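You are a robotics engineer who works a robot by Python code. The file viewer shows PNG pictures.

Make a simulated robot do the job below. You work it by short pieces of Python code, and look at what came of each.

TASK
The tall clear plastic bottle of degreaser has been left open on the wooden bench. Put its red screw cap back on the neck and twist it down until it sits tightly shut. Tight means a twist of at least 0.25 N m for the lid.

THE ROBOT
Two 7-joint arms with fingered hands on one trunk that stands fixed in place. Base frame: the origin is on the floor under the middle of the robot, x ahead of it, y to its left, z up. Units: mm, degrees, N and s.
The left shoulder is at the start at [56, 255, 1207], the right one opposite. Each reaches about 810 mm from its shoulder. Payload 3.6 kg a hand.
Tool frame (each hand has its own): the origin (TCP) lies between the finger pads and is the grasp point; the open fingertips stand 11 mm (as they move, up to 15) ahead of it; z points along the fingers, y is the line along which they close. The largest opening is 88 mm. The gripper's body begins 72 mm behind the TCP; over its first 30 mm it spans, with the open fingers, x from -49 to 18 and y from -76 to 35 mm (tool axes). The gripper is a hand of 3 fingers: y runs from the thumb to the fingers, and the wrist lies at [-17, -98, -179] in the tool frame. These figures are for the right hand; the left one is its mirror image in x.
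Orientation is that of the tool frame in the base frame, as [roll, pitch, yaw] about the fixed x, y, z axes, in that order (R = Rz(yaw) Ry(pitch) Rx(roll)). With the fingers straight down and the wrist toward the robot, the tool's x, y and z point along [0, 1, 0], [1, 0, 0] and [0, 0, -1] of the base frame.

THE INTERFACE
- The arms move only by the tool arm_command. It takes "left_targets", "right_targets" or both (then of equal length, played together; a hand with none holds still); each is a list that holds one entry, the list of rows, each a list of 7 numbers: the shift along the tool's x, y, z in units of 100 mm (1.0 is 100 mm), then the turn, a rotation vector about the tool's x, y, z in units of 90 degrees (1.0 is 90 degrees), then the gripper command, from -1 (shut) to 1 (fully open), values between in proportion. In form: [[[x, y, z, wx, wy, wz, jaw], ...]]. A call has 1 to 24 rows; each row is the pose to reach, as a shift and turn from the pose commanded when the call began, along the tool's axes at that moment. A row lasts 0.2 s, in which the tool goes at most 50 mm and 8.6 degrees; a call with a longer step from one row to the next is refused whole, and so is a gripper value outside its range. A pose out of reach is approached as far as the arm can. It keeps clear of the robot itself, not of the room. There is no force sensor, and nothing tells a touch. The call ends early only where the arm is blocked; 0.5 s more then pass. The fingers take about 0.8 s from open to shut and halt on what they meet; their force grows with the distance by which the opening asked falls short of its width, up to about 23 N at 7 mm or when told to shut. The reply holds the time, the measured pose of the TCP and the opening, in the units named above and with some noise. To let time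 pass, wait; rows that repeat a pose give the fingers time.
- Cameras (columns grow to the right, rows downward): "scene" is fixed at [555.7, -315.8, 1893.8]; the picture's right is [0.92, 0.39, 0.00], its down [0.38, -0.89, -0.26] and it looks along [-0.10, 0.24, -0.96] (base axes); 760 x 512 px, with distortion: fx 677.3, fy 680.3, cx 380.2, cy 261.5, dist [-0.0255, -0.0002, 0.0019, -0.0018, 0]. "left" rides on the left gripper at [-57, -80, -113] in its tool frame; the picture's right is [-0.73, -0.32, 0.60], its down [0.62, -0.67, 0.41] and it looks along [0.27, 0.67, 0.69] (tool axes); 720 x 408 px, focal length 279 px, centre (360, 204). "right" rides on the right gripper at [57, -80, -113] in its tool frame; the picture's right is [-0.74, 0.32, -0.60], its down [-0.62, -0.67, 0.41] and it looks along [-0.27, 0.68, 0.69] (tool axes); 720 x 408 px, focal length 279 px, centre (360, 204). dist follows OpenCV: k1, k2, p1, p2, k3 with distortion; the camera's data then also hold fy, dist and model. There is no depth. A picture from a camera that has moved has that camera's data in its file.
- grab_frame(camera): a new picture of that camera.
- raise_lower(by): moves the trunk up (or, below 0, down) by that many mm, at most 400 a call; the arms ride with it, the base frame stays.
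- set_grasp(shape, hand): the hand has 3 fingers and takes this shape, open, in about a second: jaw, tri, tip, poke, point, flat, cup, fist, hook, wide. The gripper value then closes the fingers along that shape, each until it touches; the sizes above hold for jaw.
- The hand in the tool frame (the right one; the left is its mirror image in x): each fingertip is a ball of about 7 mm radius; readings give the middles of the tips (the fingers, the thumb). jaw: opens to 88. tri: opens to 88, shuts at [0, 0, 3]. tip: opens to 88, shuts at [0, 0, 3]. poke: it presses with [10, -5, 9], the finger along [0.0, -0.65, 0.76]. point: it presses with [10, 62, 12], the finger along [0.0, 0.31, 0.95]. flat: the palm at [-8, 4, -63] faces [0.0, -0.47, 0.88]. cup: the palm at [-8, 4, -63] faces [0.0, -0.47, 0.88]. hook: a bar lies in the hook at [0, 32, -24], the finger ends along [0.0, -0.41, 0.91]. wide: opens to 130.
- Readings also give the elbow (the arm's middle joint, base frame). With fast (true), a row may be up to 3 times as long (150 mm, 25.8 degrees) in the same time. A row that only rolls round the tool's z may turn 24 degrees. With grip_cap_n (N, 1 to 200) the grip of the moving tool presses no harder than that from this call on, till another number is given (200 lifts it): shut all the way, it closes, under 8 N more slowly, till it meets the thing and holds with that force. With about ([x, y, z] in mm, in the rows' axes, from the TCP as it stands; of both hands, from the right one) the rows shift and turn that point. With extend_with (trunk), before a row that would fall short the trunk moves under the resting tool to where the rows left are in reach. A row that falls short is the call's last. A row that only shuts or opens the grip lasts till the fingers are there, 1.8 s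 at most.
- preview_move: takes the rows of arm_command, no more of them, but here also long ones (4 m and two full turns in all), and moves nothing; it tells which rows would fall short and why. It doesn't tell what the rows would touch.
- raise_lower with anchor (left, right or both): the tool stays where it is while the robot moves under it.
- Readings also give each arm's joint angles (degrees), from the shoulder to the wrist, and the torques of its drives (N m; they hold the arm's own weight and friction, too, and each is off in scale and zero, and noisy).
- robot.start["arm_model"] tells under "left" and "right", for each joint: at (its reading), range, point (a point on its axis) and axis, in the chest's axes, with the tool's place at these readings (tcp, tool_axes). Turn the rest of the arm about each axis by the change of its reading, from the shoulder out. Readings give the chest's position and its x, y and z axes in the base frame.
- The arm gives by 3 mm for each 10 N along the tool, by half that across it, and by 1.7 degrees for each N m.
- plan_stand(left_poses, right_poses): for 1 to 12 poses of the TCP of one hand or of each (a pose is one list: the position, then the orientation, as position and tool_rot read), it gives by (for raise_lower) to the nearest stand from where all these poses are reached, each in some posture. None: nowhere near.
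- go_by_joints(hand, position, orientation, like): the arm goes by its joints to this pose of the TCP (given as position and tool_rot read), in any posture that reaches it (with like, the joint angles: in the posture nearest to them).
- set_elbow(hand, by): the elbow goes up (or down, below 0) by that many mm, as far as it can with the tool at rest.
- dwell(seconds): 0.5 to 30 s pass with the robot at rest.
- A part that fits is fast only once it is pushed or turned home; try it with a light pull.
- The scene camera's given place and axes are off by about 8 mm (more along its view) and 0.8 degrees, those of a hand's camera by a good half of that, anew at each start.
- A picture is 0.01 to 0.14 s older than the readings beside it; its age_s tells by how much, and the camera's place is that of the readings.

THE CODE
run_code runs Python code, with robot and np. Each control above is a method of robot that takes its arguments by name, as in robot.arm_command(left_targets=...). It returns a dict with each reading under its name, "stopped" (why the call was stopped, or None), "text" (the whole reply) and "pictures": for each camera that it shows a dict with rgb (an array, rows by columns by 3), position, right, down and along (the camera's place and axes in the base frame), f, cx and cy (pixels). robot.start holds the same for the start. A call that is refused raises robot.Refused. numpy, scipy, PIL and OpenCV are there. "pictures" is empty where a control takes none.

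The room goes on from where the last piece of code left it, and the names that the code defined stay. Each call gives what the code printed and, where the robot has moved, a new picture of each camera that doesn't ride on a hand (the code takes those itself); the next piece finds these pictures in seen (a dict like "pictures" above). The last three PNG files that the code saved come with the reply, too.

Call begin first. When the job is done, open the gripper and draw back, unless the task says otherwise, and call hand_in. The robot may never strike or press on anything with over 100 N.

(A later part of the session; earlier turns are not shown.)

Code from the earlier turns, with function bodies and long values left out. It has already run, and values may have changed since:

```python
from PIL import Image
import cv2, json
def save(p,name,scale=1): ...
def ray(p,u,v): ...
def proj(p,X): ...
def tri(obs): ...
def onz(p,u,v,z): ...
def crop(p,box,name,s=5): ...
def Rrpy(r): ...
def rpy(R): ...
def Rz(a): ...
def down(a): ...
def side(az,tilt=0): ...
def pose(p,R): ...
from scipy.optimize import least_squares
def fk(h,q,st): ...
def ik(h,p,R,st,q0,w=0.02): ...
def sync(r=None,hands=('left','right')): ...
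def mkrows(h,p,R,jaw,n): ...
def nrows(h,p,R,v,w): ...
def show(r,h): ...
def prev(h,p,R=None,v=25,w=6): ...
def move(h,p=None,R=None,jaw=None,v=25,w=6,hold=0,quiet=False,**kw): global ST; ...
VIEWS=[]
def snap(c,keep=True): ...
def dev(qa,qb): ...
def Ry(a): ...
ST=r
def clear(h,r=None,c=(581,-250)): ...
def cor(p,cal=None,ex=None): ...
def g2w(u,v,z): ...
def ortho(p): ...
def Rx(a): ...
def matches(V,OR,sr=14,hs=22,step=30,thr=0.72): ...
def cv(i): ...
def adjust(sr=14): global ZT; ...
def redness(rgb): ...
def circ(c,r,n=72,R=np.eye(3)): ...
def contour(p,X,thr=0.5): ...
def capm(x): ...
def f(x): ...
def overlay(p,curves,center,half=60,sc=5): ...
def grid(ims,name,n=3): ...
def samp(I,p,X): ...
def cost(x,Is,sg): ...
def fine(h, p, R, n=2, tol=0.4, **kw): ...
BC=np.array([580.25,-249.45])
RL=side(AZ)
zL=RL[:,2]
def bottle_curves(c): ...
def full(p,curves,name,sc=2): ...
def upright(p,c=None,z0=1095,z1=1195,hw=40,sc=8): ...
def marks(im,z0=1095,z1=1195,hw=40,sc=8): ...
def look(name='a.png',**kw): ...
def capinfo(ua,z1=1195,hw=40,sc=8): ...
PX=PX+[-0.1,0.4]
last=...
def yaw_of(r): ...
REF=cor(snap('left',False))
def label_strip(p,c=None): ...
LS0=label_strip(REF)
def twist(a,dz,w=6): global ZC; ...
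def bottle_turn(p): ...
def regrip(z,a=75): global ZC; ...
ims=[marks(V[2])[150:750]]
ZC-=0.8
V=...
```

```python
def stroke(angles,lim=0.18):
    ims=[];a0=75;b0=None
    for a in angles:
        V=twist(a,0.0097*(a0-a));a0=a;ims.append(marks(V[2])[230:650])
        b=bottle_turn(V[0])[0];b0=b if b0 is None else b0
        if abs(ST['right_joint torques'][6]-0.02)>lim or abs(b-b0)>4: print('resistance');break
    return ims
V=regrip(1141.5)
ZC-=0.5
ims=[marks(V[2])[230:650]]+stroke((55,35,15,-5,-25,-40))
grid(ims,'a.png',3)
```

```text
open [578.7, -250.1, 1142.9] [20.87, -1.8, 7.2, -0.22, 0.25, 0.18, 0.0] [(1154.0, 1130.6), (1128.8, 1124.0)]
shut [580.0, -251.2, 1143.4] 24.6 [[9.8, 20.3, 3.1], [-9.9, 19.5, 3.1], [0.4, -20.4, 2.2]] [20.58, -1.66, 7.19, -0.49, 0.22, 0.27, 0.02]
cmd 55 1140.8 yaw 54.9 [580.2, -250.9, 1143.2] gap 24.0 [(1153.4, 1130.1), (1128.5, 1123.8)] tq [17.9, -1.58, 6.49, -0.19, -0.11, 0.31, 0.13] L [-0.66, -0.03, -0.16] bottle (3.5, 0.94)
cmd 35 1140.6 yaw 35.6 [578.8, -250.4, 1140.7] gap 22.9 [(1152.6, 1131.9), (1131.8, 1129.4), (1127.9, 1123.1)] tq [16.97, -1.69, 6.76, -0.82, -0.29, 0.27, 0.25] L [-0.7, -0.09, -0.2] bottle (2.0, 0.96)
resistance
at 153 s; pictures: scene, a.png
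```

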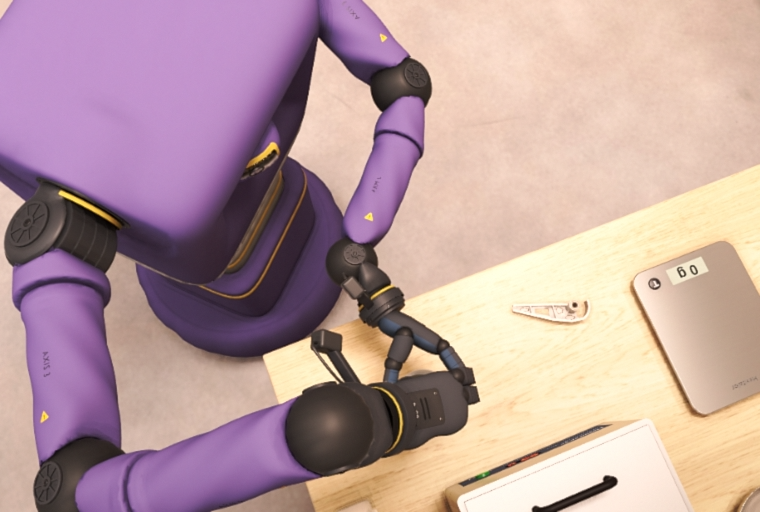

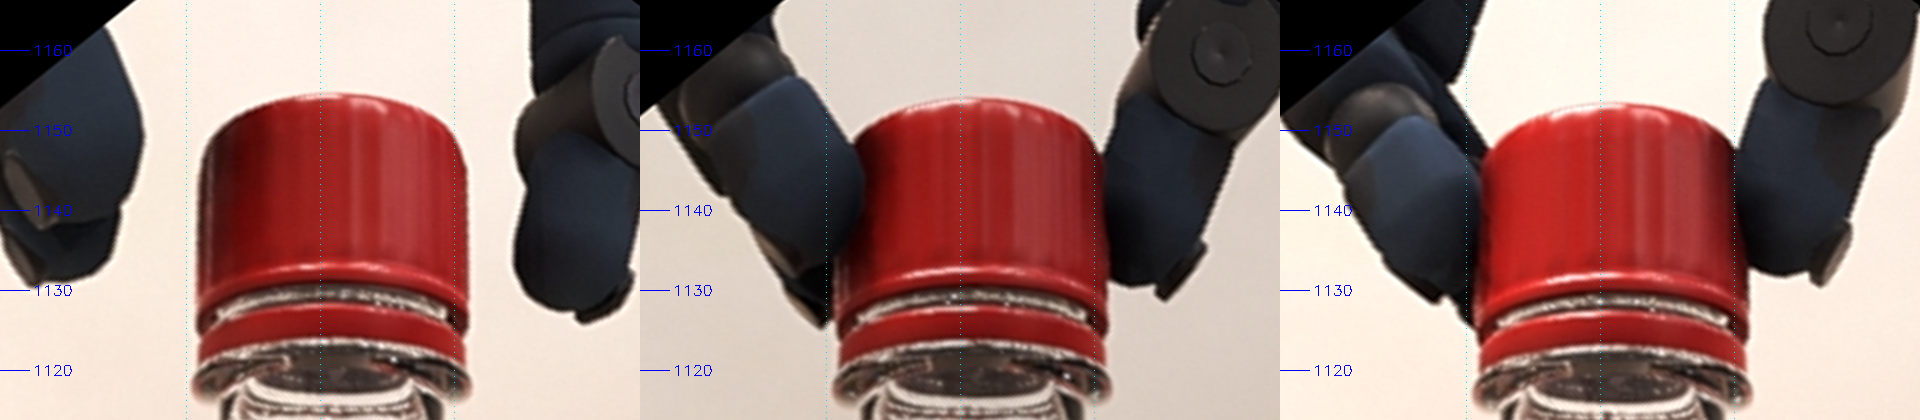

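```python
def tq(n=5):
    global ST
    T=[];Y=[];Lq=[]
    for k in range(n):
        r=robot.dwell(seconds=0.5);T.append(r['right_joint torques']);Y.append(yaw_of(r));Lq.append(r['left_joint torques'])
    ST=r
    return np.mean(T,0).round(3),round(float(np.mean(Y)),2),np.mean(Lq,0).round(2)
print(tq(),ST['right_fingertips'])
ims=[];rims=[]
for a in (29,23,17):
    V=twist(a,0.03,w=3);t=tq(4);print('   ',t,ST['right_fingertips']);ims.append(marks(V[2])[230:650])
    rims.append(np.array(Image.fromarray(V[1]['rgb']).crop((290,195,450,335)).resize((640,560),Image.BICUBIC)))
    if t[0][6]>0.48: break
grid(ims,'a.png',3);grid(rims,'b.png',3)
```

```text
(array([16.72 , -2.16 ,  7.034, -0.828, -0.164,  0.304,  0.262]), 35.52, array([12.68, -2.01,  6.25,  2.92, -0.76, -0.12, -0.21])) [[9.8, 20.3, 3.1], [-9.9, 19.5, 3.1], [-0.9, -22.2, 2.2]]
cmd 29 1140.6 yaw 29.6 [579.1, -250.4, 1140.7] gap 22.9 [(1152.5, 1129.0), (1127.4, 1122.6)] tq [15.96, -2.36, 7.55, -1.39, -0.32, 0.36, 0.24] L [-0.62, -0.1, -0.22] bottle (-0.75, 0.98)
    (array([16.287, -1.99 ,  7.108, -1.122, -0.338,  0.332,  0.312]), 29.7, array([12.3 , -2.56,  5.75,  3.06, -0.76, -0.08, -0.22])) [[9.8, 20.3, 3.1], [-9.9, 19.5, 3.1], [2.1, -20.2, 2.4]]
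cmd 23 1140.6 yaw 23.5 [578.8, -249.9, 1140.5] gap 22.8 [(1152.6, 1129.0), (1127.4, 1122.8)] tq [16.74, -2.54, 6.63, -1.06, -0.41, 0.29, 0.43] L [-0.63, -0.2, -0.27] bottle (-1.0, 0.98)
    (array([16.18 , -1.72 ,  7.048, -1.23 , -0.34 ,  0.238,  0.345]), 23.5, array([12.38, -2.26,  5.78,  2.88, -0.71, -0.21, -0.23])) [[9.8, 20.3, 3.1], [-9.9, 19.5, 3.1], [0.4, -20.9, 1.9]]
cmd 17 1140.5 yaw 17.9 [579.7, -249.4, 1141.2] gap 22.8 [(1152.9, 1129.4), (1127.9, 1123.1)] tq [16.17, -1.48, 6.98, -0.96, -0.55, 0.11, 0.45] L [-0.72, -0.19, -0.2] bottle (-2.5, 0.96)
    (array([16.1  , -1.65 ,  6.845, -1.428, -0.488,  0.125,  0.388]), 17.43, array([12.55, -2.33,  6.05,  3.02, -0.73, -0.32, -0.18])) [[9.8, 20.3, 3.1], [-9.9, 19.5, 3.1], [-0.1, -20.4, 1.5]]
at 164 s; pictures: scene, a.png, b.png
```

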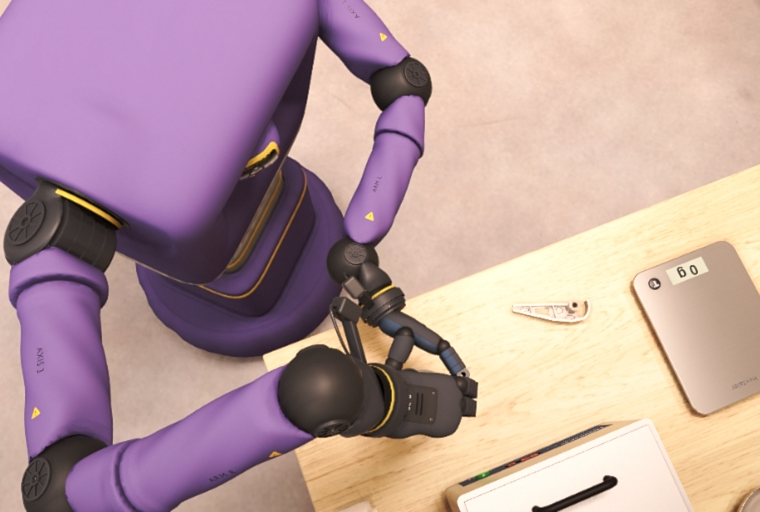

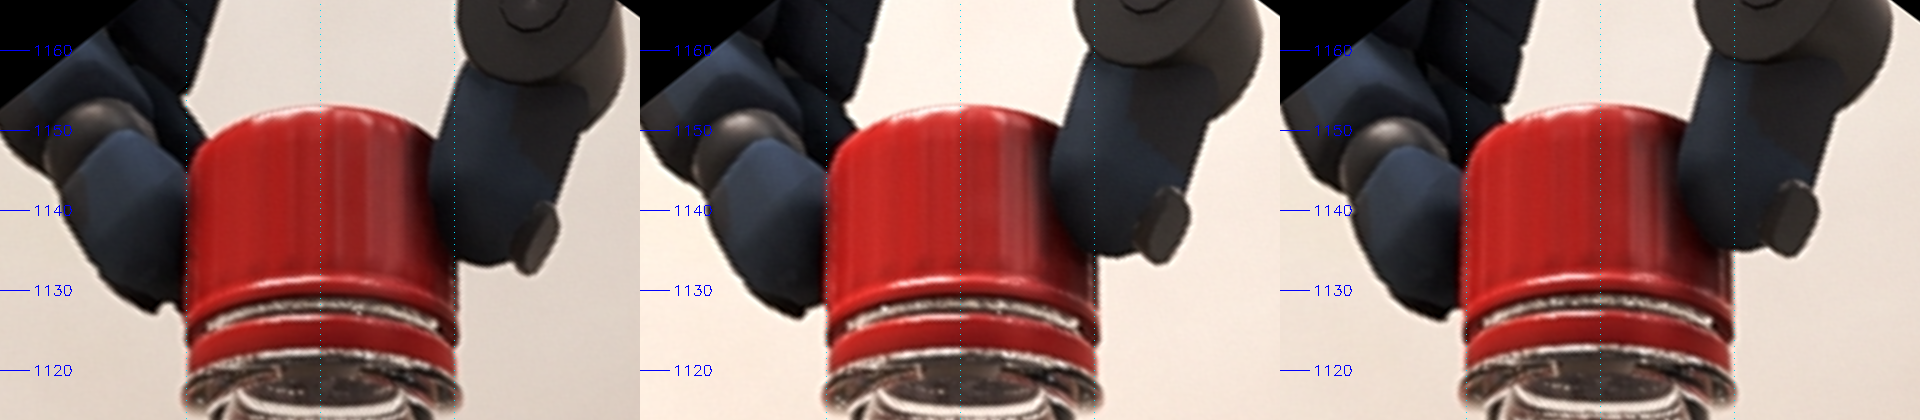

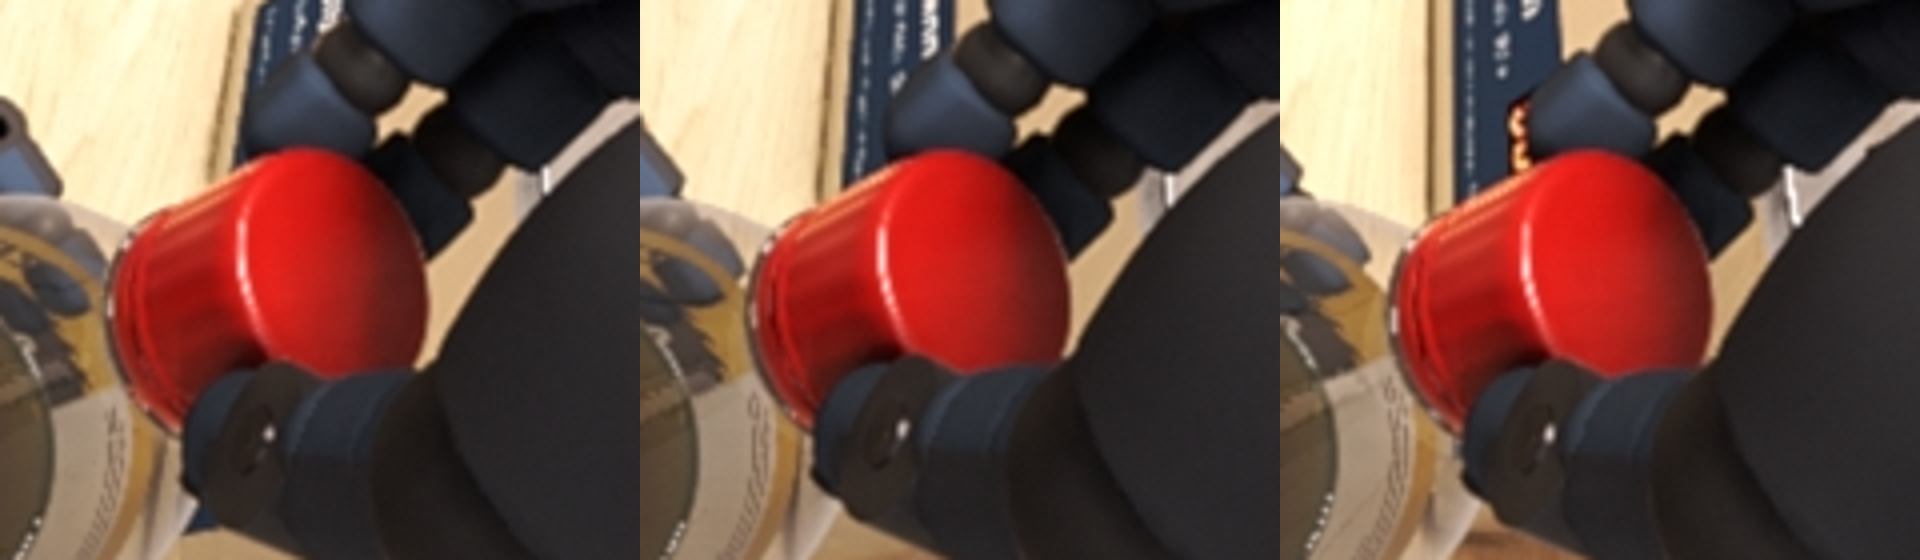

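```python
ims=[]
for a in (11,5,-1):
    V=twist(a,0.02,w=3);t=tq(4);print('   ',t,ST['right_fingertips']);ims.append(marks(V[2])[230:650])
    if t[0][6]>0.5 or abs(bottle_turn(V[0])[0])>8: break
grid(ims,'a.png',3)
```

```text
cmd 11 1140.5 yaw 11.5 [580.5, -250.5, 1141.3] gap 22.8 [(1152.6, 1129.4), (1127.9, 1123.1)] tq [16.46, -2.15, 6.48, -1.76, -0.59, 0.14, 0.48] L [-0.64, -0.23, -0.23] bottle (-2.75, 0.96)
    (array([15.82 , -1.93 ,  6.797, -1.605, -0.555,  0.192,  0.412]), 11.5, array([12.17, -2.59,  5.55,  3.22, -0.75, -0.18, -0.23])) [[9.8, 20.3, 3.1], [-9.9, 19.5, 3.1], [0.5, -20.6, 2.6]]
cmd 5 1140.5 yaw 5.9 [578.5, -251.0, 1141.2] gap 22.8 [(1153.8, 1130.2), (1128.8, 1124.1)] tq [15.37, -1.45, 7.05, -1.68, -0.61, 0.14, 0.51] L [-0.76, -0.27, -0.22] bottle (-3.25, 0.98)
    (array([15.95 , -1.565,  6.625, -1.932, -0.698,  0.035,  0.47 ]), 5.9, array([12.2 , -2.64,  5.76,  3.5 , -0.73, -0.29, -0.16])) [[9.8, 20.3, 3.1], [-9.9, 19.5, 3.1], [-0.6, -21.7, 2.0]]
cmd -1 1140.5 yaw -0.2 [578.9, -250.9, 1141.5] gap 22.8 [(1153.6, 1130.5), (1128.9, 1124.4)] tq [15.74, -1.57, 5.66, -2.21, -0.98, -0.19, 0.34] L [-0.91, -0.57, -0.16] bottle (-19.75, 0.67)
    (array([15.358, -1.255,  5.732, -2.29 , -1.   , -0.132,  0.31 ]), -0.33, array([11.96, -1.94,  5.97,  3.49, -0.85, -0.45, -0.12])) [[9.8, 20.3, 3.1], [-9.9, 19.5, 3.1], [1.2, -20.8, 2.4]]
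at 173 s; pictures: scene, a.png
```

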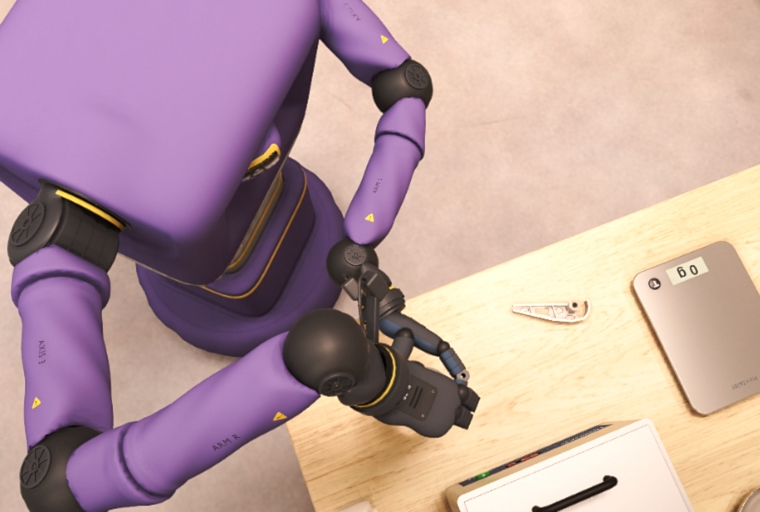

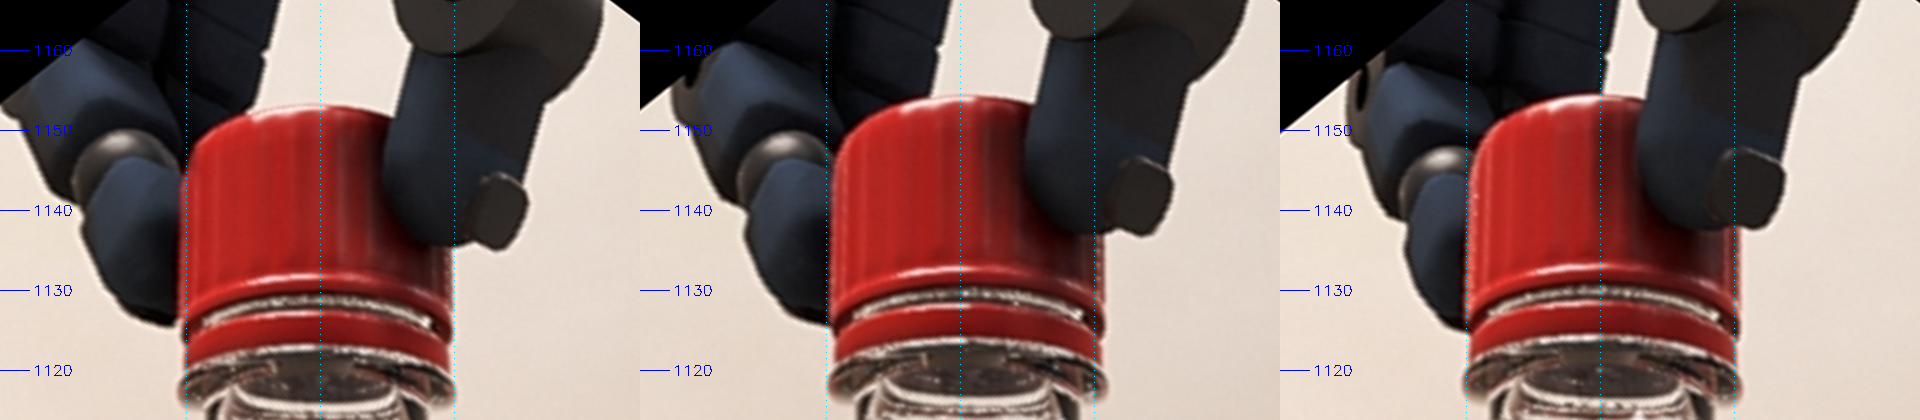

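```python
a=cor(snap('left',False));b=cor(snap('right',False))
full(a,bottle_curves(BC)+[circ(list(BC)+[899],36,60)],'a.png');full(b,bottle_curves(BC)+[circ(list(BC)+[899],36,60)],'c.png')
Image.fromarray(np.hstack([LS0,label_strip(a)])).save('b.png')
show(ST,'left');print(ST['left_fingertips'])
```

```text
left t 173.4 pos [579.0, -249.5, 1017.2] rot [132.4, 89.6, 63.6] gap 69.6 q [77.6, -11.0, -79.9, 78.8, -19.5, -54.4, 168.8] elbow [368.1, 166.7, 970.0] stopped None
[[-10.0, 41.0, 4.3], [10.0, 41.6, 4.1], [-0.3, -39.2, 3.2]]
at 173 s; pictures: a.png, c.png, b.png
```

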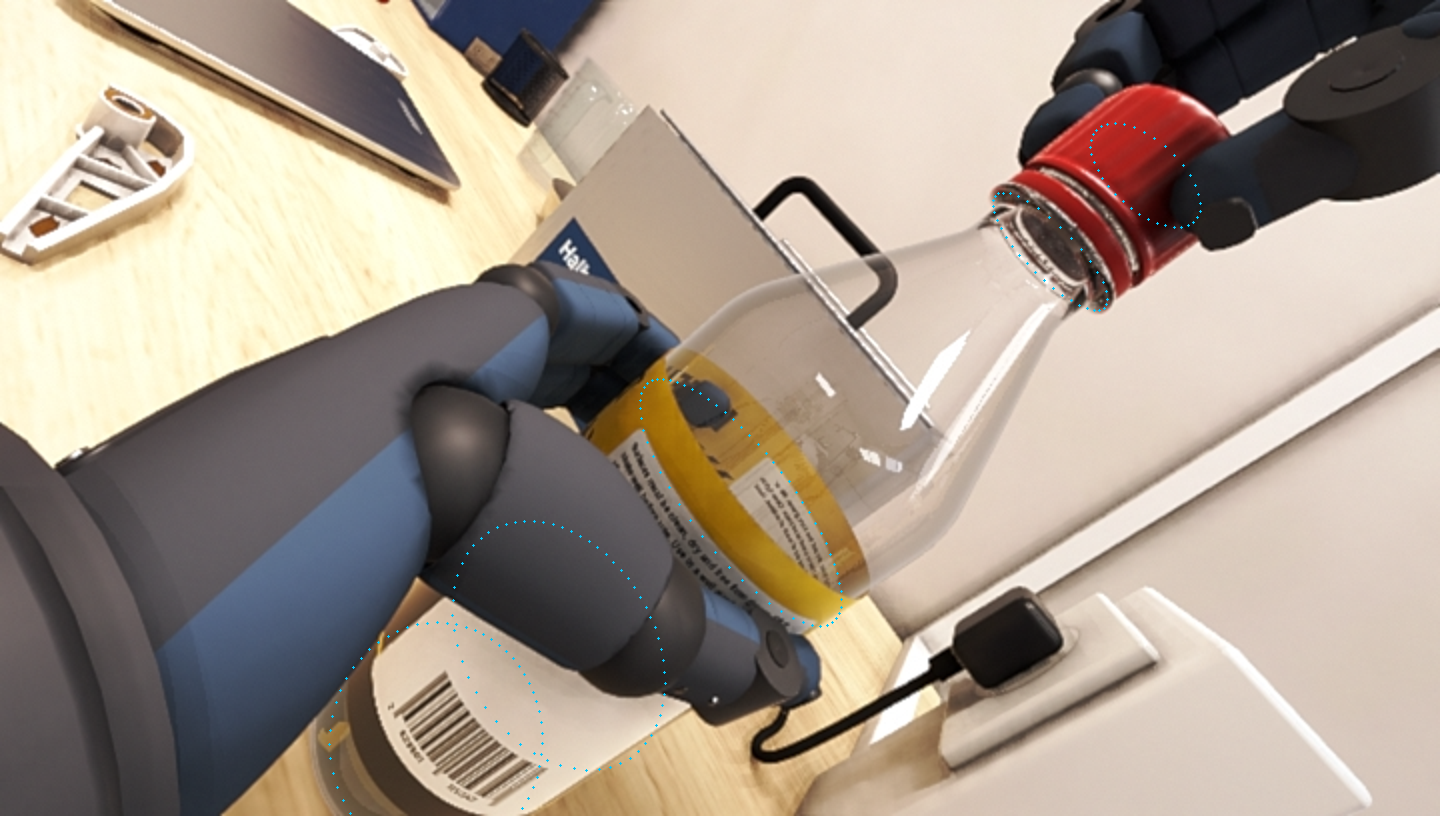

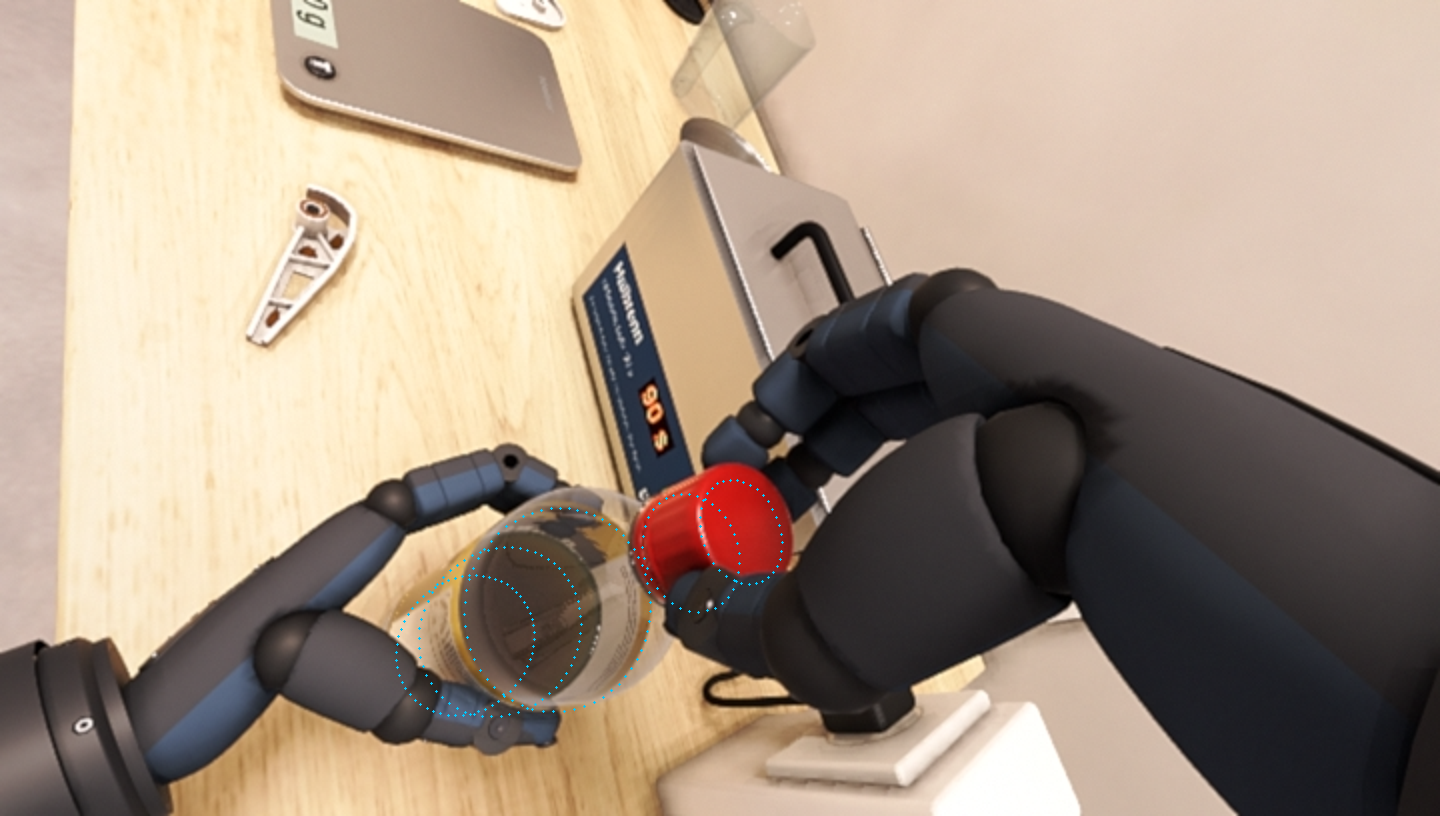

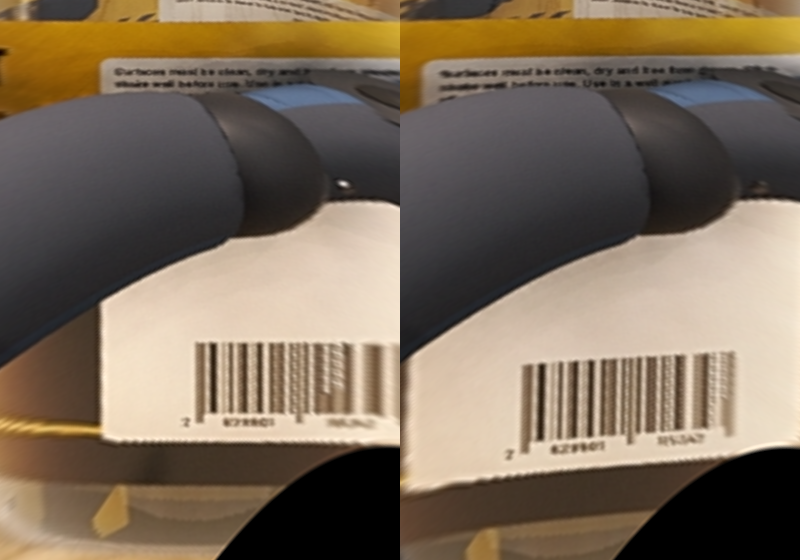

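```python
move('right',list(PX)+[1141.2],None,quiet=True)
for j in (-0.5,-0.38,-0.2,0.3): r=move('right',jaw=j,quiet=True)
print(tq(3))
move('right',list(PX)+[1215],None,v=12,hold=1)
V=look('a.png')
ims=[]
for j in (0.08,0.14,0.2,0.28,0.45,1.0):
    r=move('left',jaw=j,quiet=True,hold=2);b=cor(snap('right',False))
    ims.append(overlay(b,bottle_curves(BC)+[circ(list(BC)+[899],36,60)],list(BC)+[1050],80,3));print(j,r['left_finger_gap'])
grid(ims,'b.png',3)
robot.dwell(seconds=2)
a=cor(snap('left',False));full(a,bottle_curves(BC)+[circ(list(BC)+[899],36,60)],'c.png')
```

```text
(array([17.083, -2.277,  7.937, -1.367, -0.303,  0.23 ,  0.033]), -1.0, array([ 1.252e+01, -2.160e+00,  6.230e+00,  2.730e+00, -6.400e-01,
        1.000e-02, -1.600e-01]))
right t 180.3 pos [579.0, -250.6, 1216.2] rot [180.0, -0.2, 89.0] gap 58.2 q [138.8, 40.1, -87.9, 81.5, 89.6, -92.8, 42.3] elbow [295.4, -431.9, 1245.8] stopped None
   err [-2.1 -0.3  1.2] 0.2
0.08 72.1
0.14 75.0
0.2 78.5
0.28 81.6
0.45 93.0
1.0 129.6
at 188 s; pictures: scene, a.png, b.png, c.png
```

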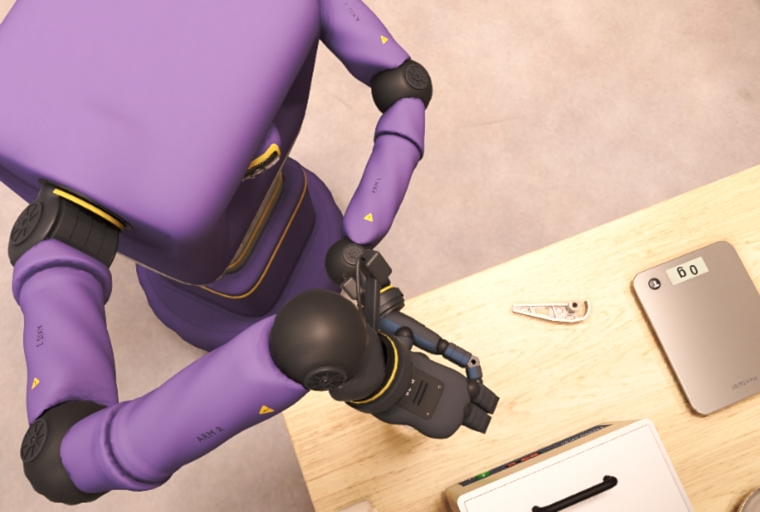

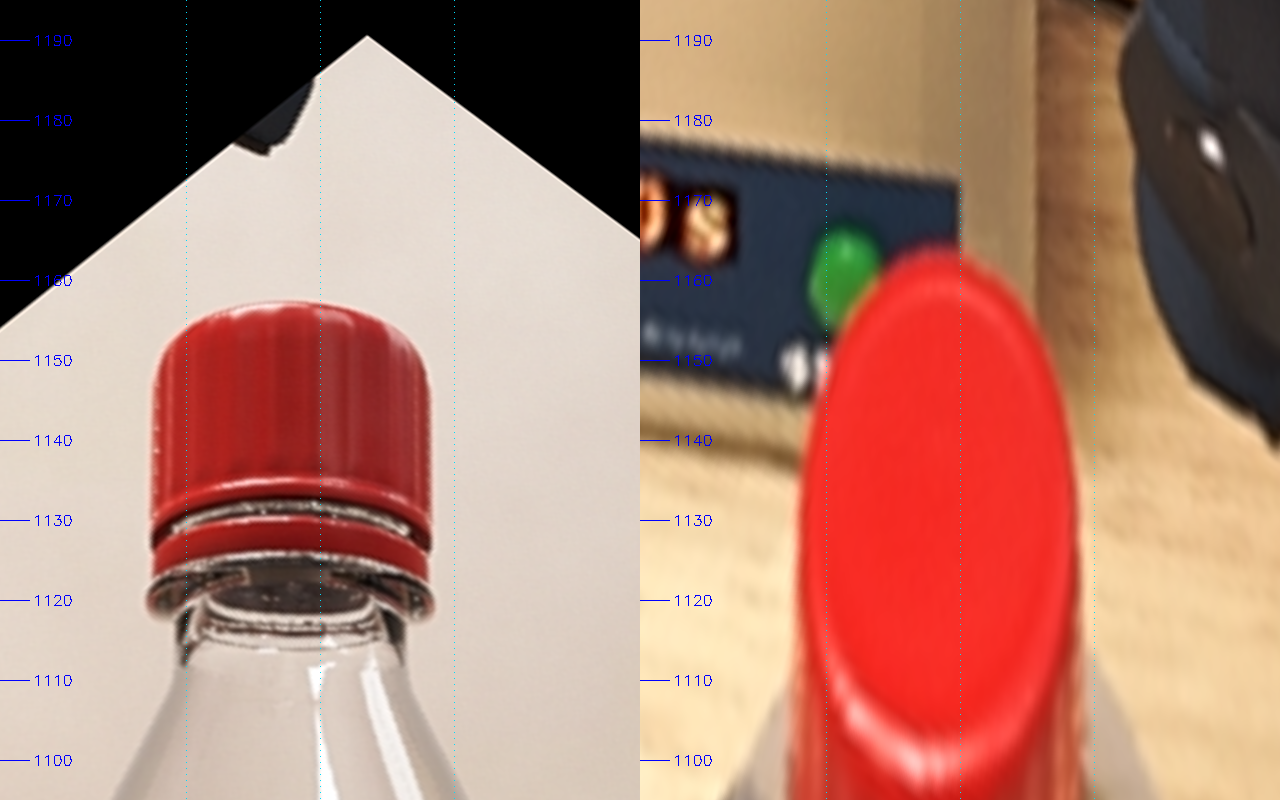

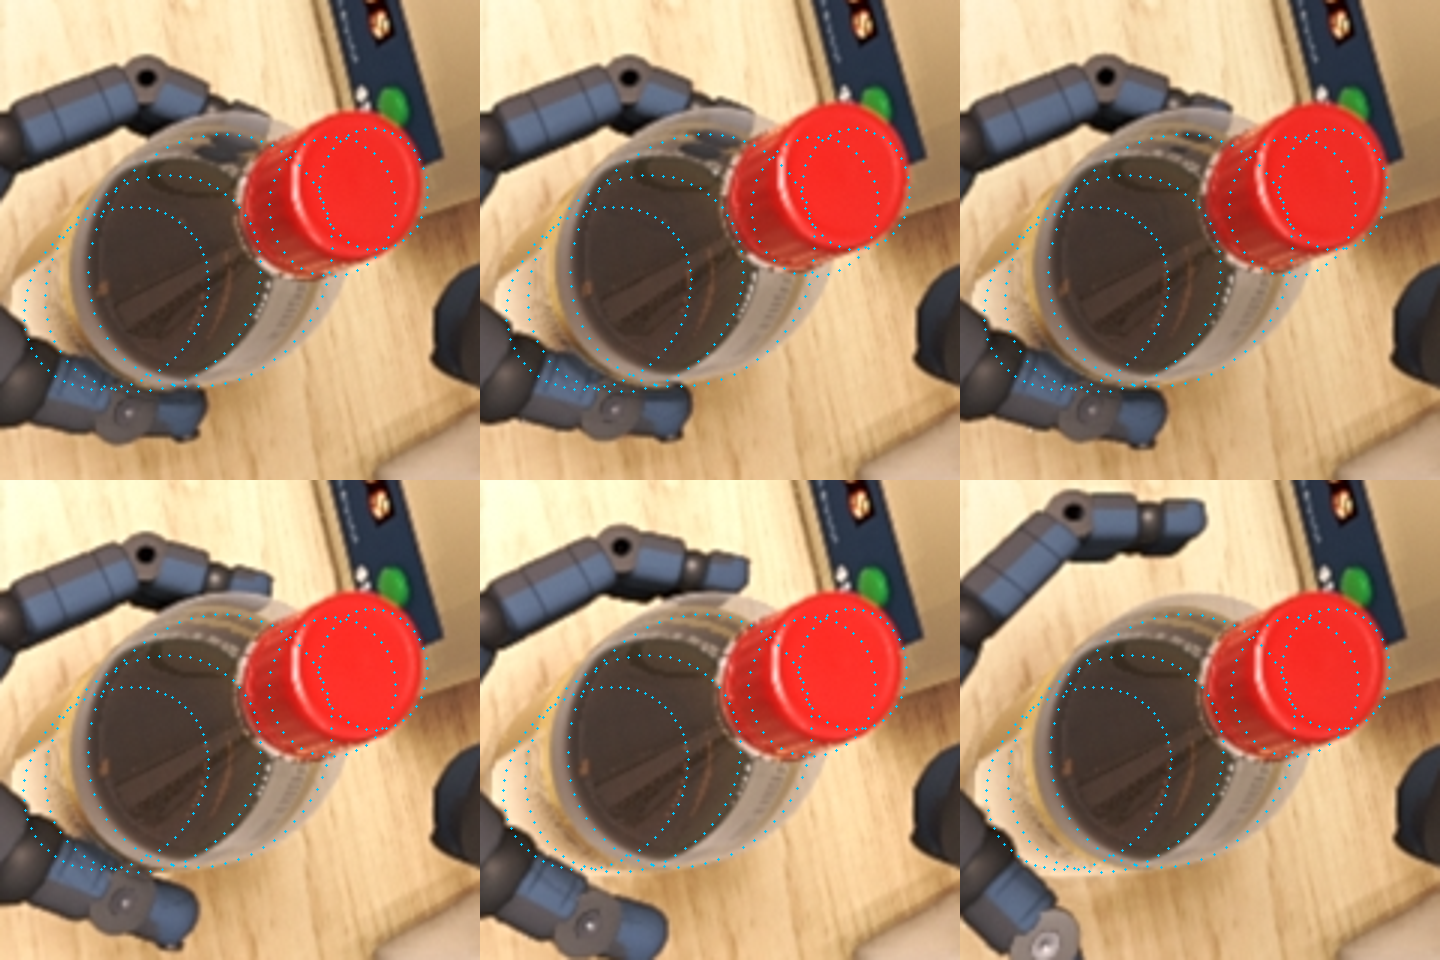

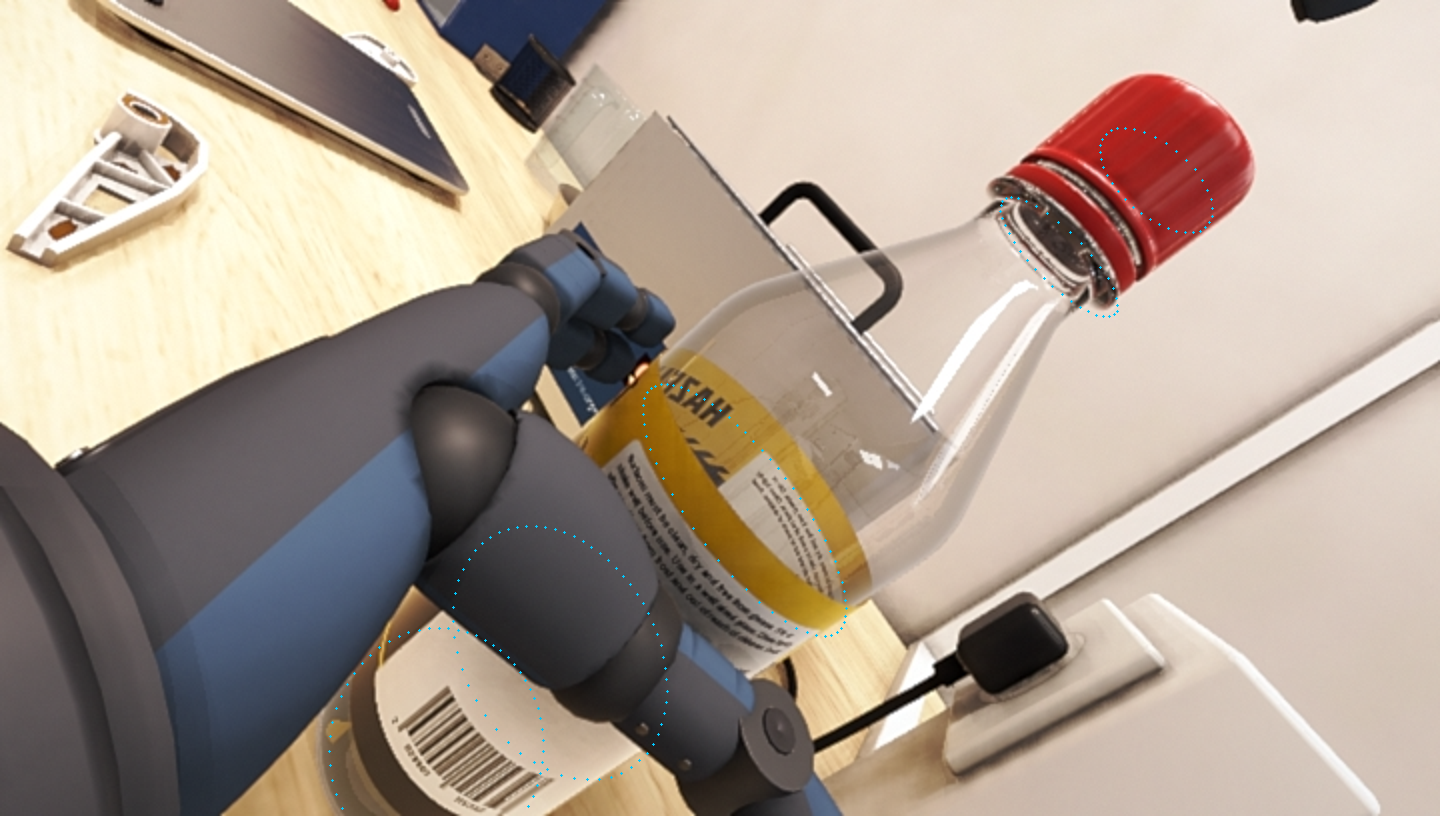

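```python
a0=cor(snap('left',False));b0=cor(snap('right',False))
move('left',np.r_[BC,1020]-zL*100,RL,v=12,hold=1);a1=cor(snap('left',False))
move('left',np.r_[BC,1040]-zL*230,RL,v=20,hold=1);a2=cor(snap('left',False))
move('right',[560,-270,1270],down(10),v=15,quiet=True)
move('right',[470,-330,1270],down(10),jaw=1,v=20,hold=1);b1=cor(snap('right',False))
robot.dwell(seconds=2)
sc_=cor(snap('scene',False))
obs=[]
for p in (a0,b0,a1,a2,b1,sc_):
    c=contour(p,[579,-245,1137] if p['cam']!='scene' else [579,-260,1130],0.45)
    if c is not None: obs.append((p,c))
def f(x):
    out=[]
    for p,c in obs:
        e=proj(p,[[x[0],x[1],1135]]);d=np.r_[x[:2]-p['position'][:2],0];d/=np.linalg.norm(d)
        if p['cam']=='scene': continue
        rays=np.array([ray(p,*q)[1] for q in c[::4]]);az=np.arctan2(np.cross(d,rays)[:,2],rays@d)
        out.append((az.max()+az.min())/2*np.linalg.norm(x[:2]-p['position'][:2]))
    return out
s=least_squares(f,[579,-245]);NC=s.x;print(NC.round(1),s.fun.round(2),'shift',np.linalg.norm(NC-BC).round(1))
old=label_strip(cv(len(VIEWS)-2));new=label_strip(a1,NC)
Image.fromarray(np.hstack([old,new])).save('b.png')
T=old[60:250,60:240].astype(np.float32).mean(2);C=cv2.matchTemplate(new[40:270].astype(np.float32).mean(2),T,cv2.TM_CCOEFF_NORMED);y,x=np.unravel_index(C.argmax(),C.shape);print('turn',(x-60)*0.25,C.max())
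grid([marks(upright(p,NC)[0])[200:750] for p in (a0,a1,a2)],'a.png',3)
save(a2,'c.png',2)
```

```text
left t 190.4 pos [541.8, -156.2, 1018.8] rot [126.7, 89.7, 58.5] gap 129.6 q [66.9, 4.3, -72.9, 105.7, -19.6, -61.3, 156.5] elbow [358.1, 250.6, 922.5] stopped None
   err [-1.   0.5 -1.2] 0.36
left t 192.9 pos [492.5, -35.3, 1038.0] rot [152.3, 89.8, 84.2] gap 129.6 q [57.2, 22.8, -63.0, 132.6, -13.0, -65.3, 146.6] elbow [315.0, 356.9, 891.0] stopped None
   err [-1.6  0.9 -2. ] 0.22
right t 196.0 pos [466.7, -330.4, 1269.7] rot [-179.7, -0.4, 99.9] gap 81.5 q [147.2, 55.6, -81.2, 89.0, 100.6, -103.3, 28.3] elbow [228.1, -493.5, 1238.8] stopped None
   err [-3.3 -0.4 -0.3] 0.51
[ 576.1 -243. ] [-0.03  0.03 -0.78  0.72  0.12] shift 7.7
turn -9.5 0.991425
at 199 s; pictures: scene, b.png, a.png, c.png
```

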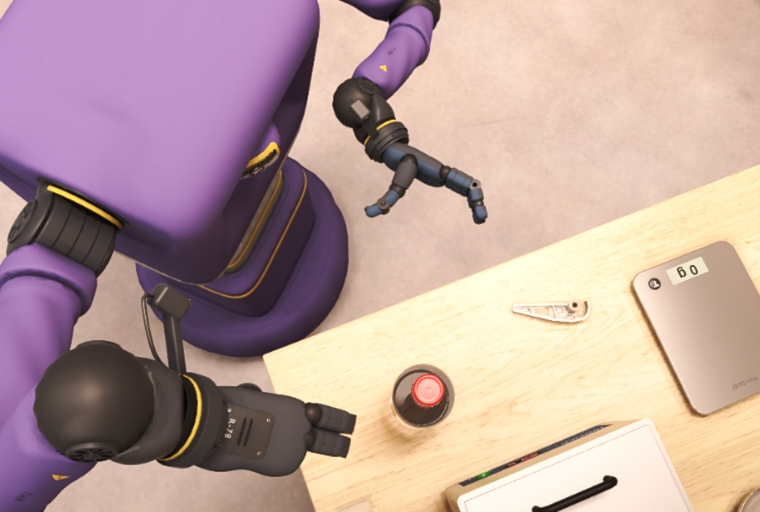

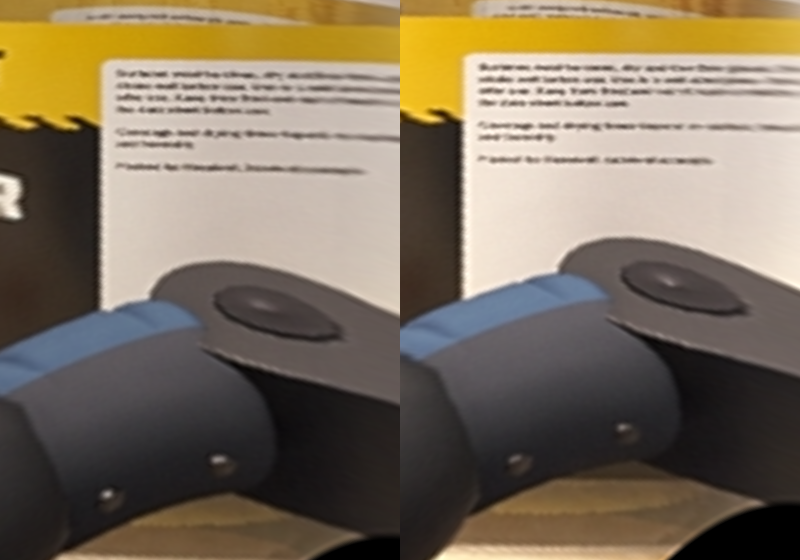

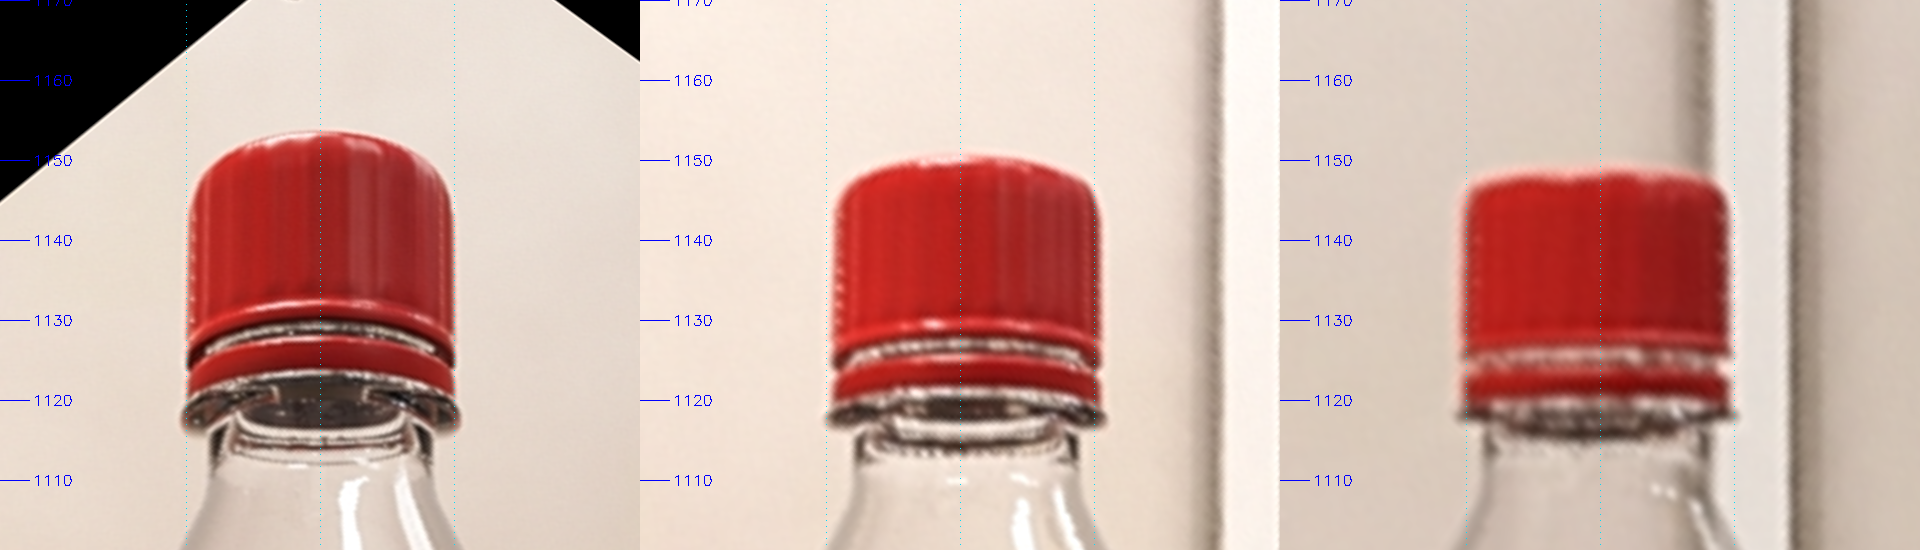

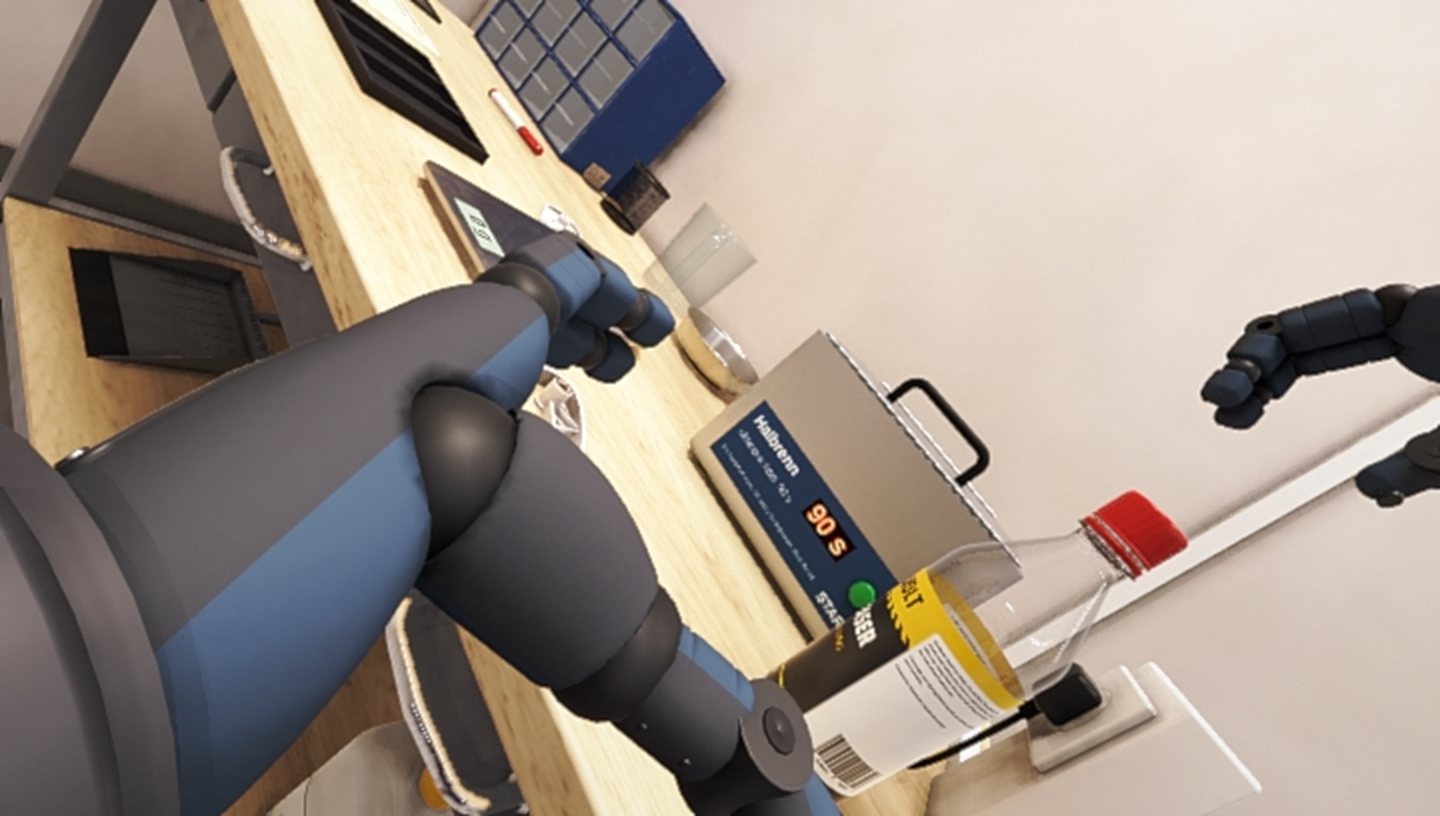

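Request:
hand_in()

```text
Handed in.
```

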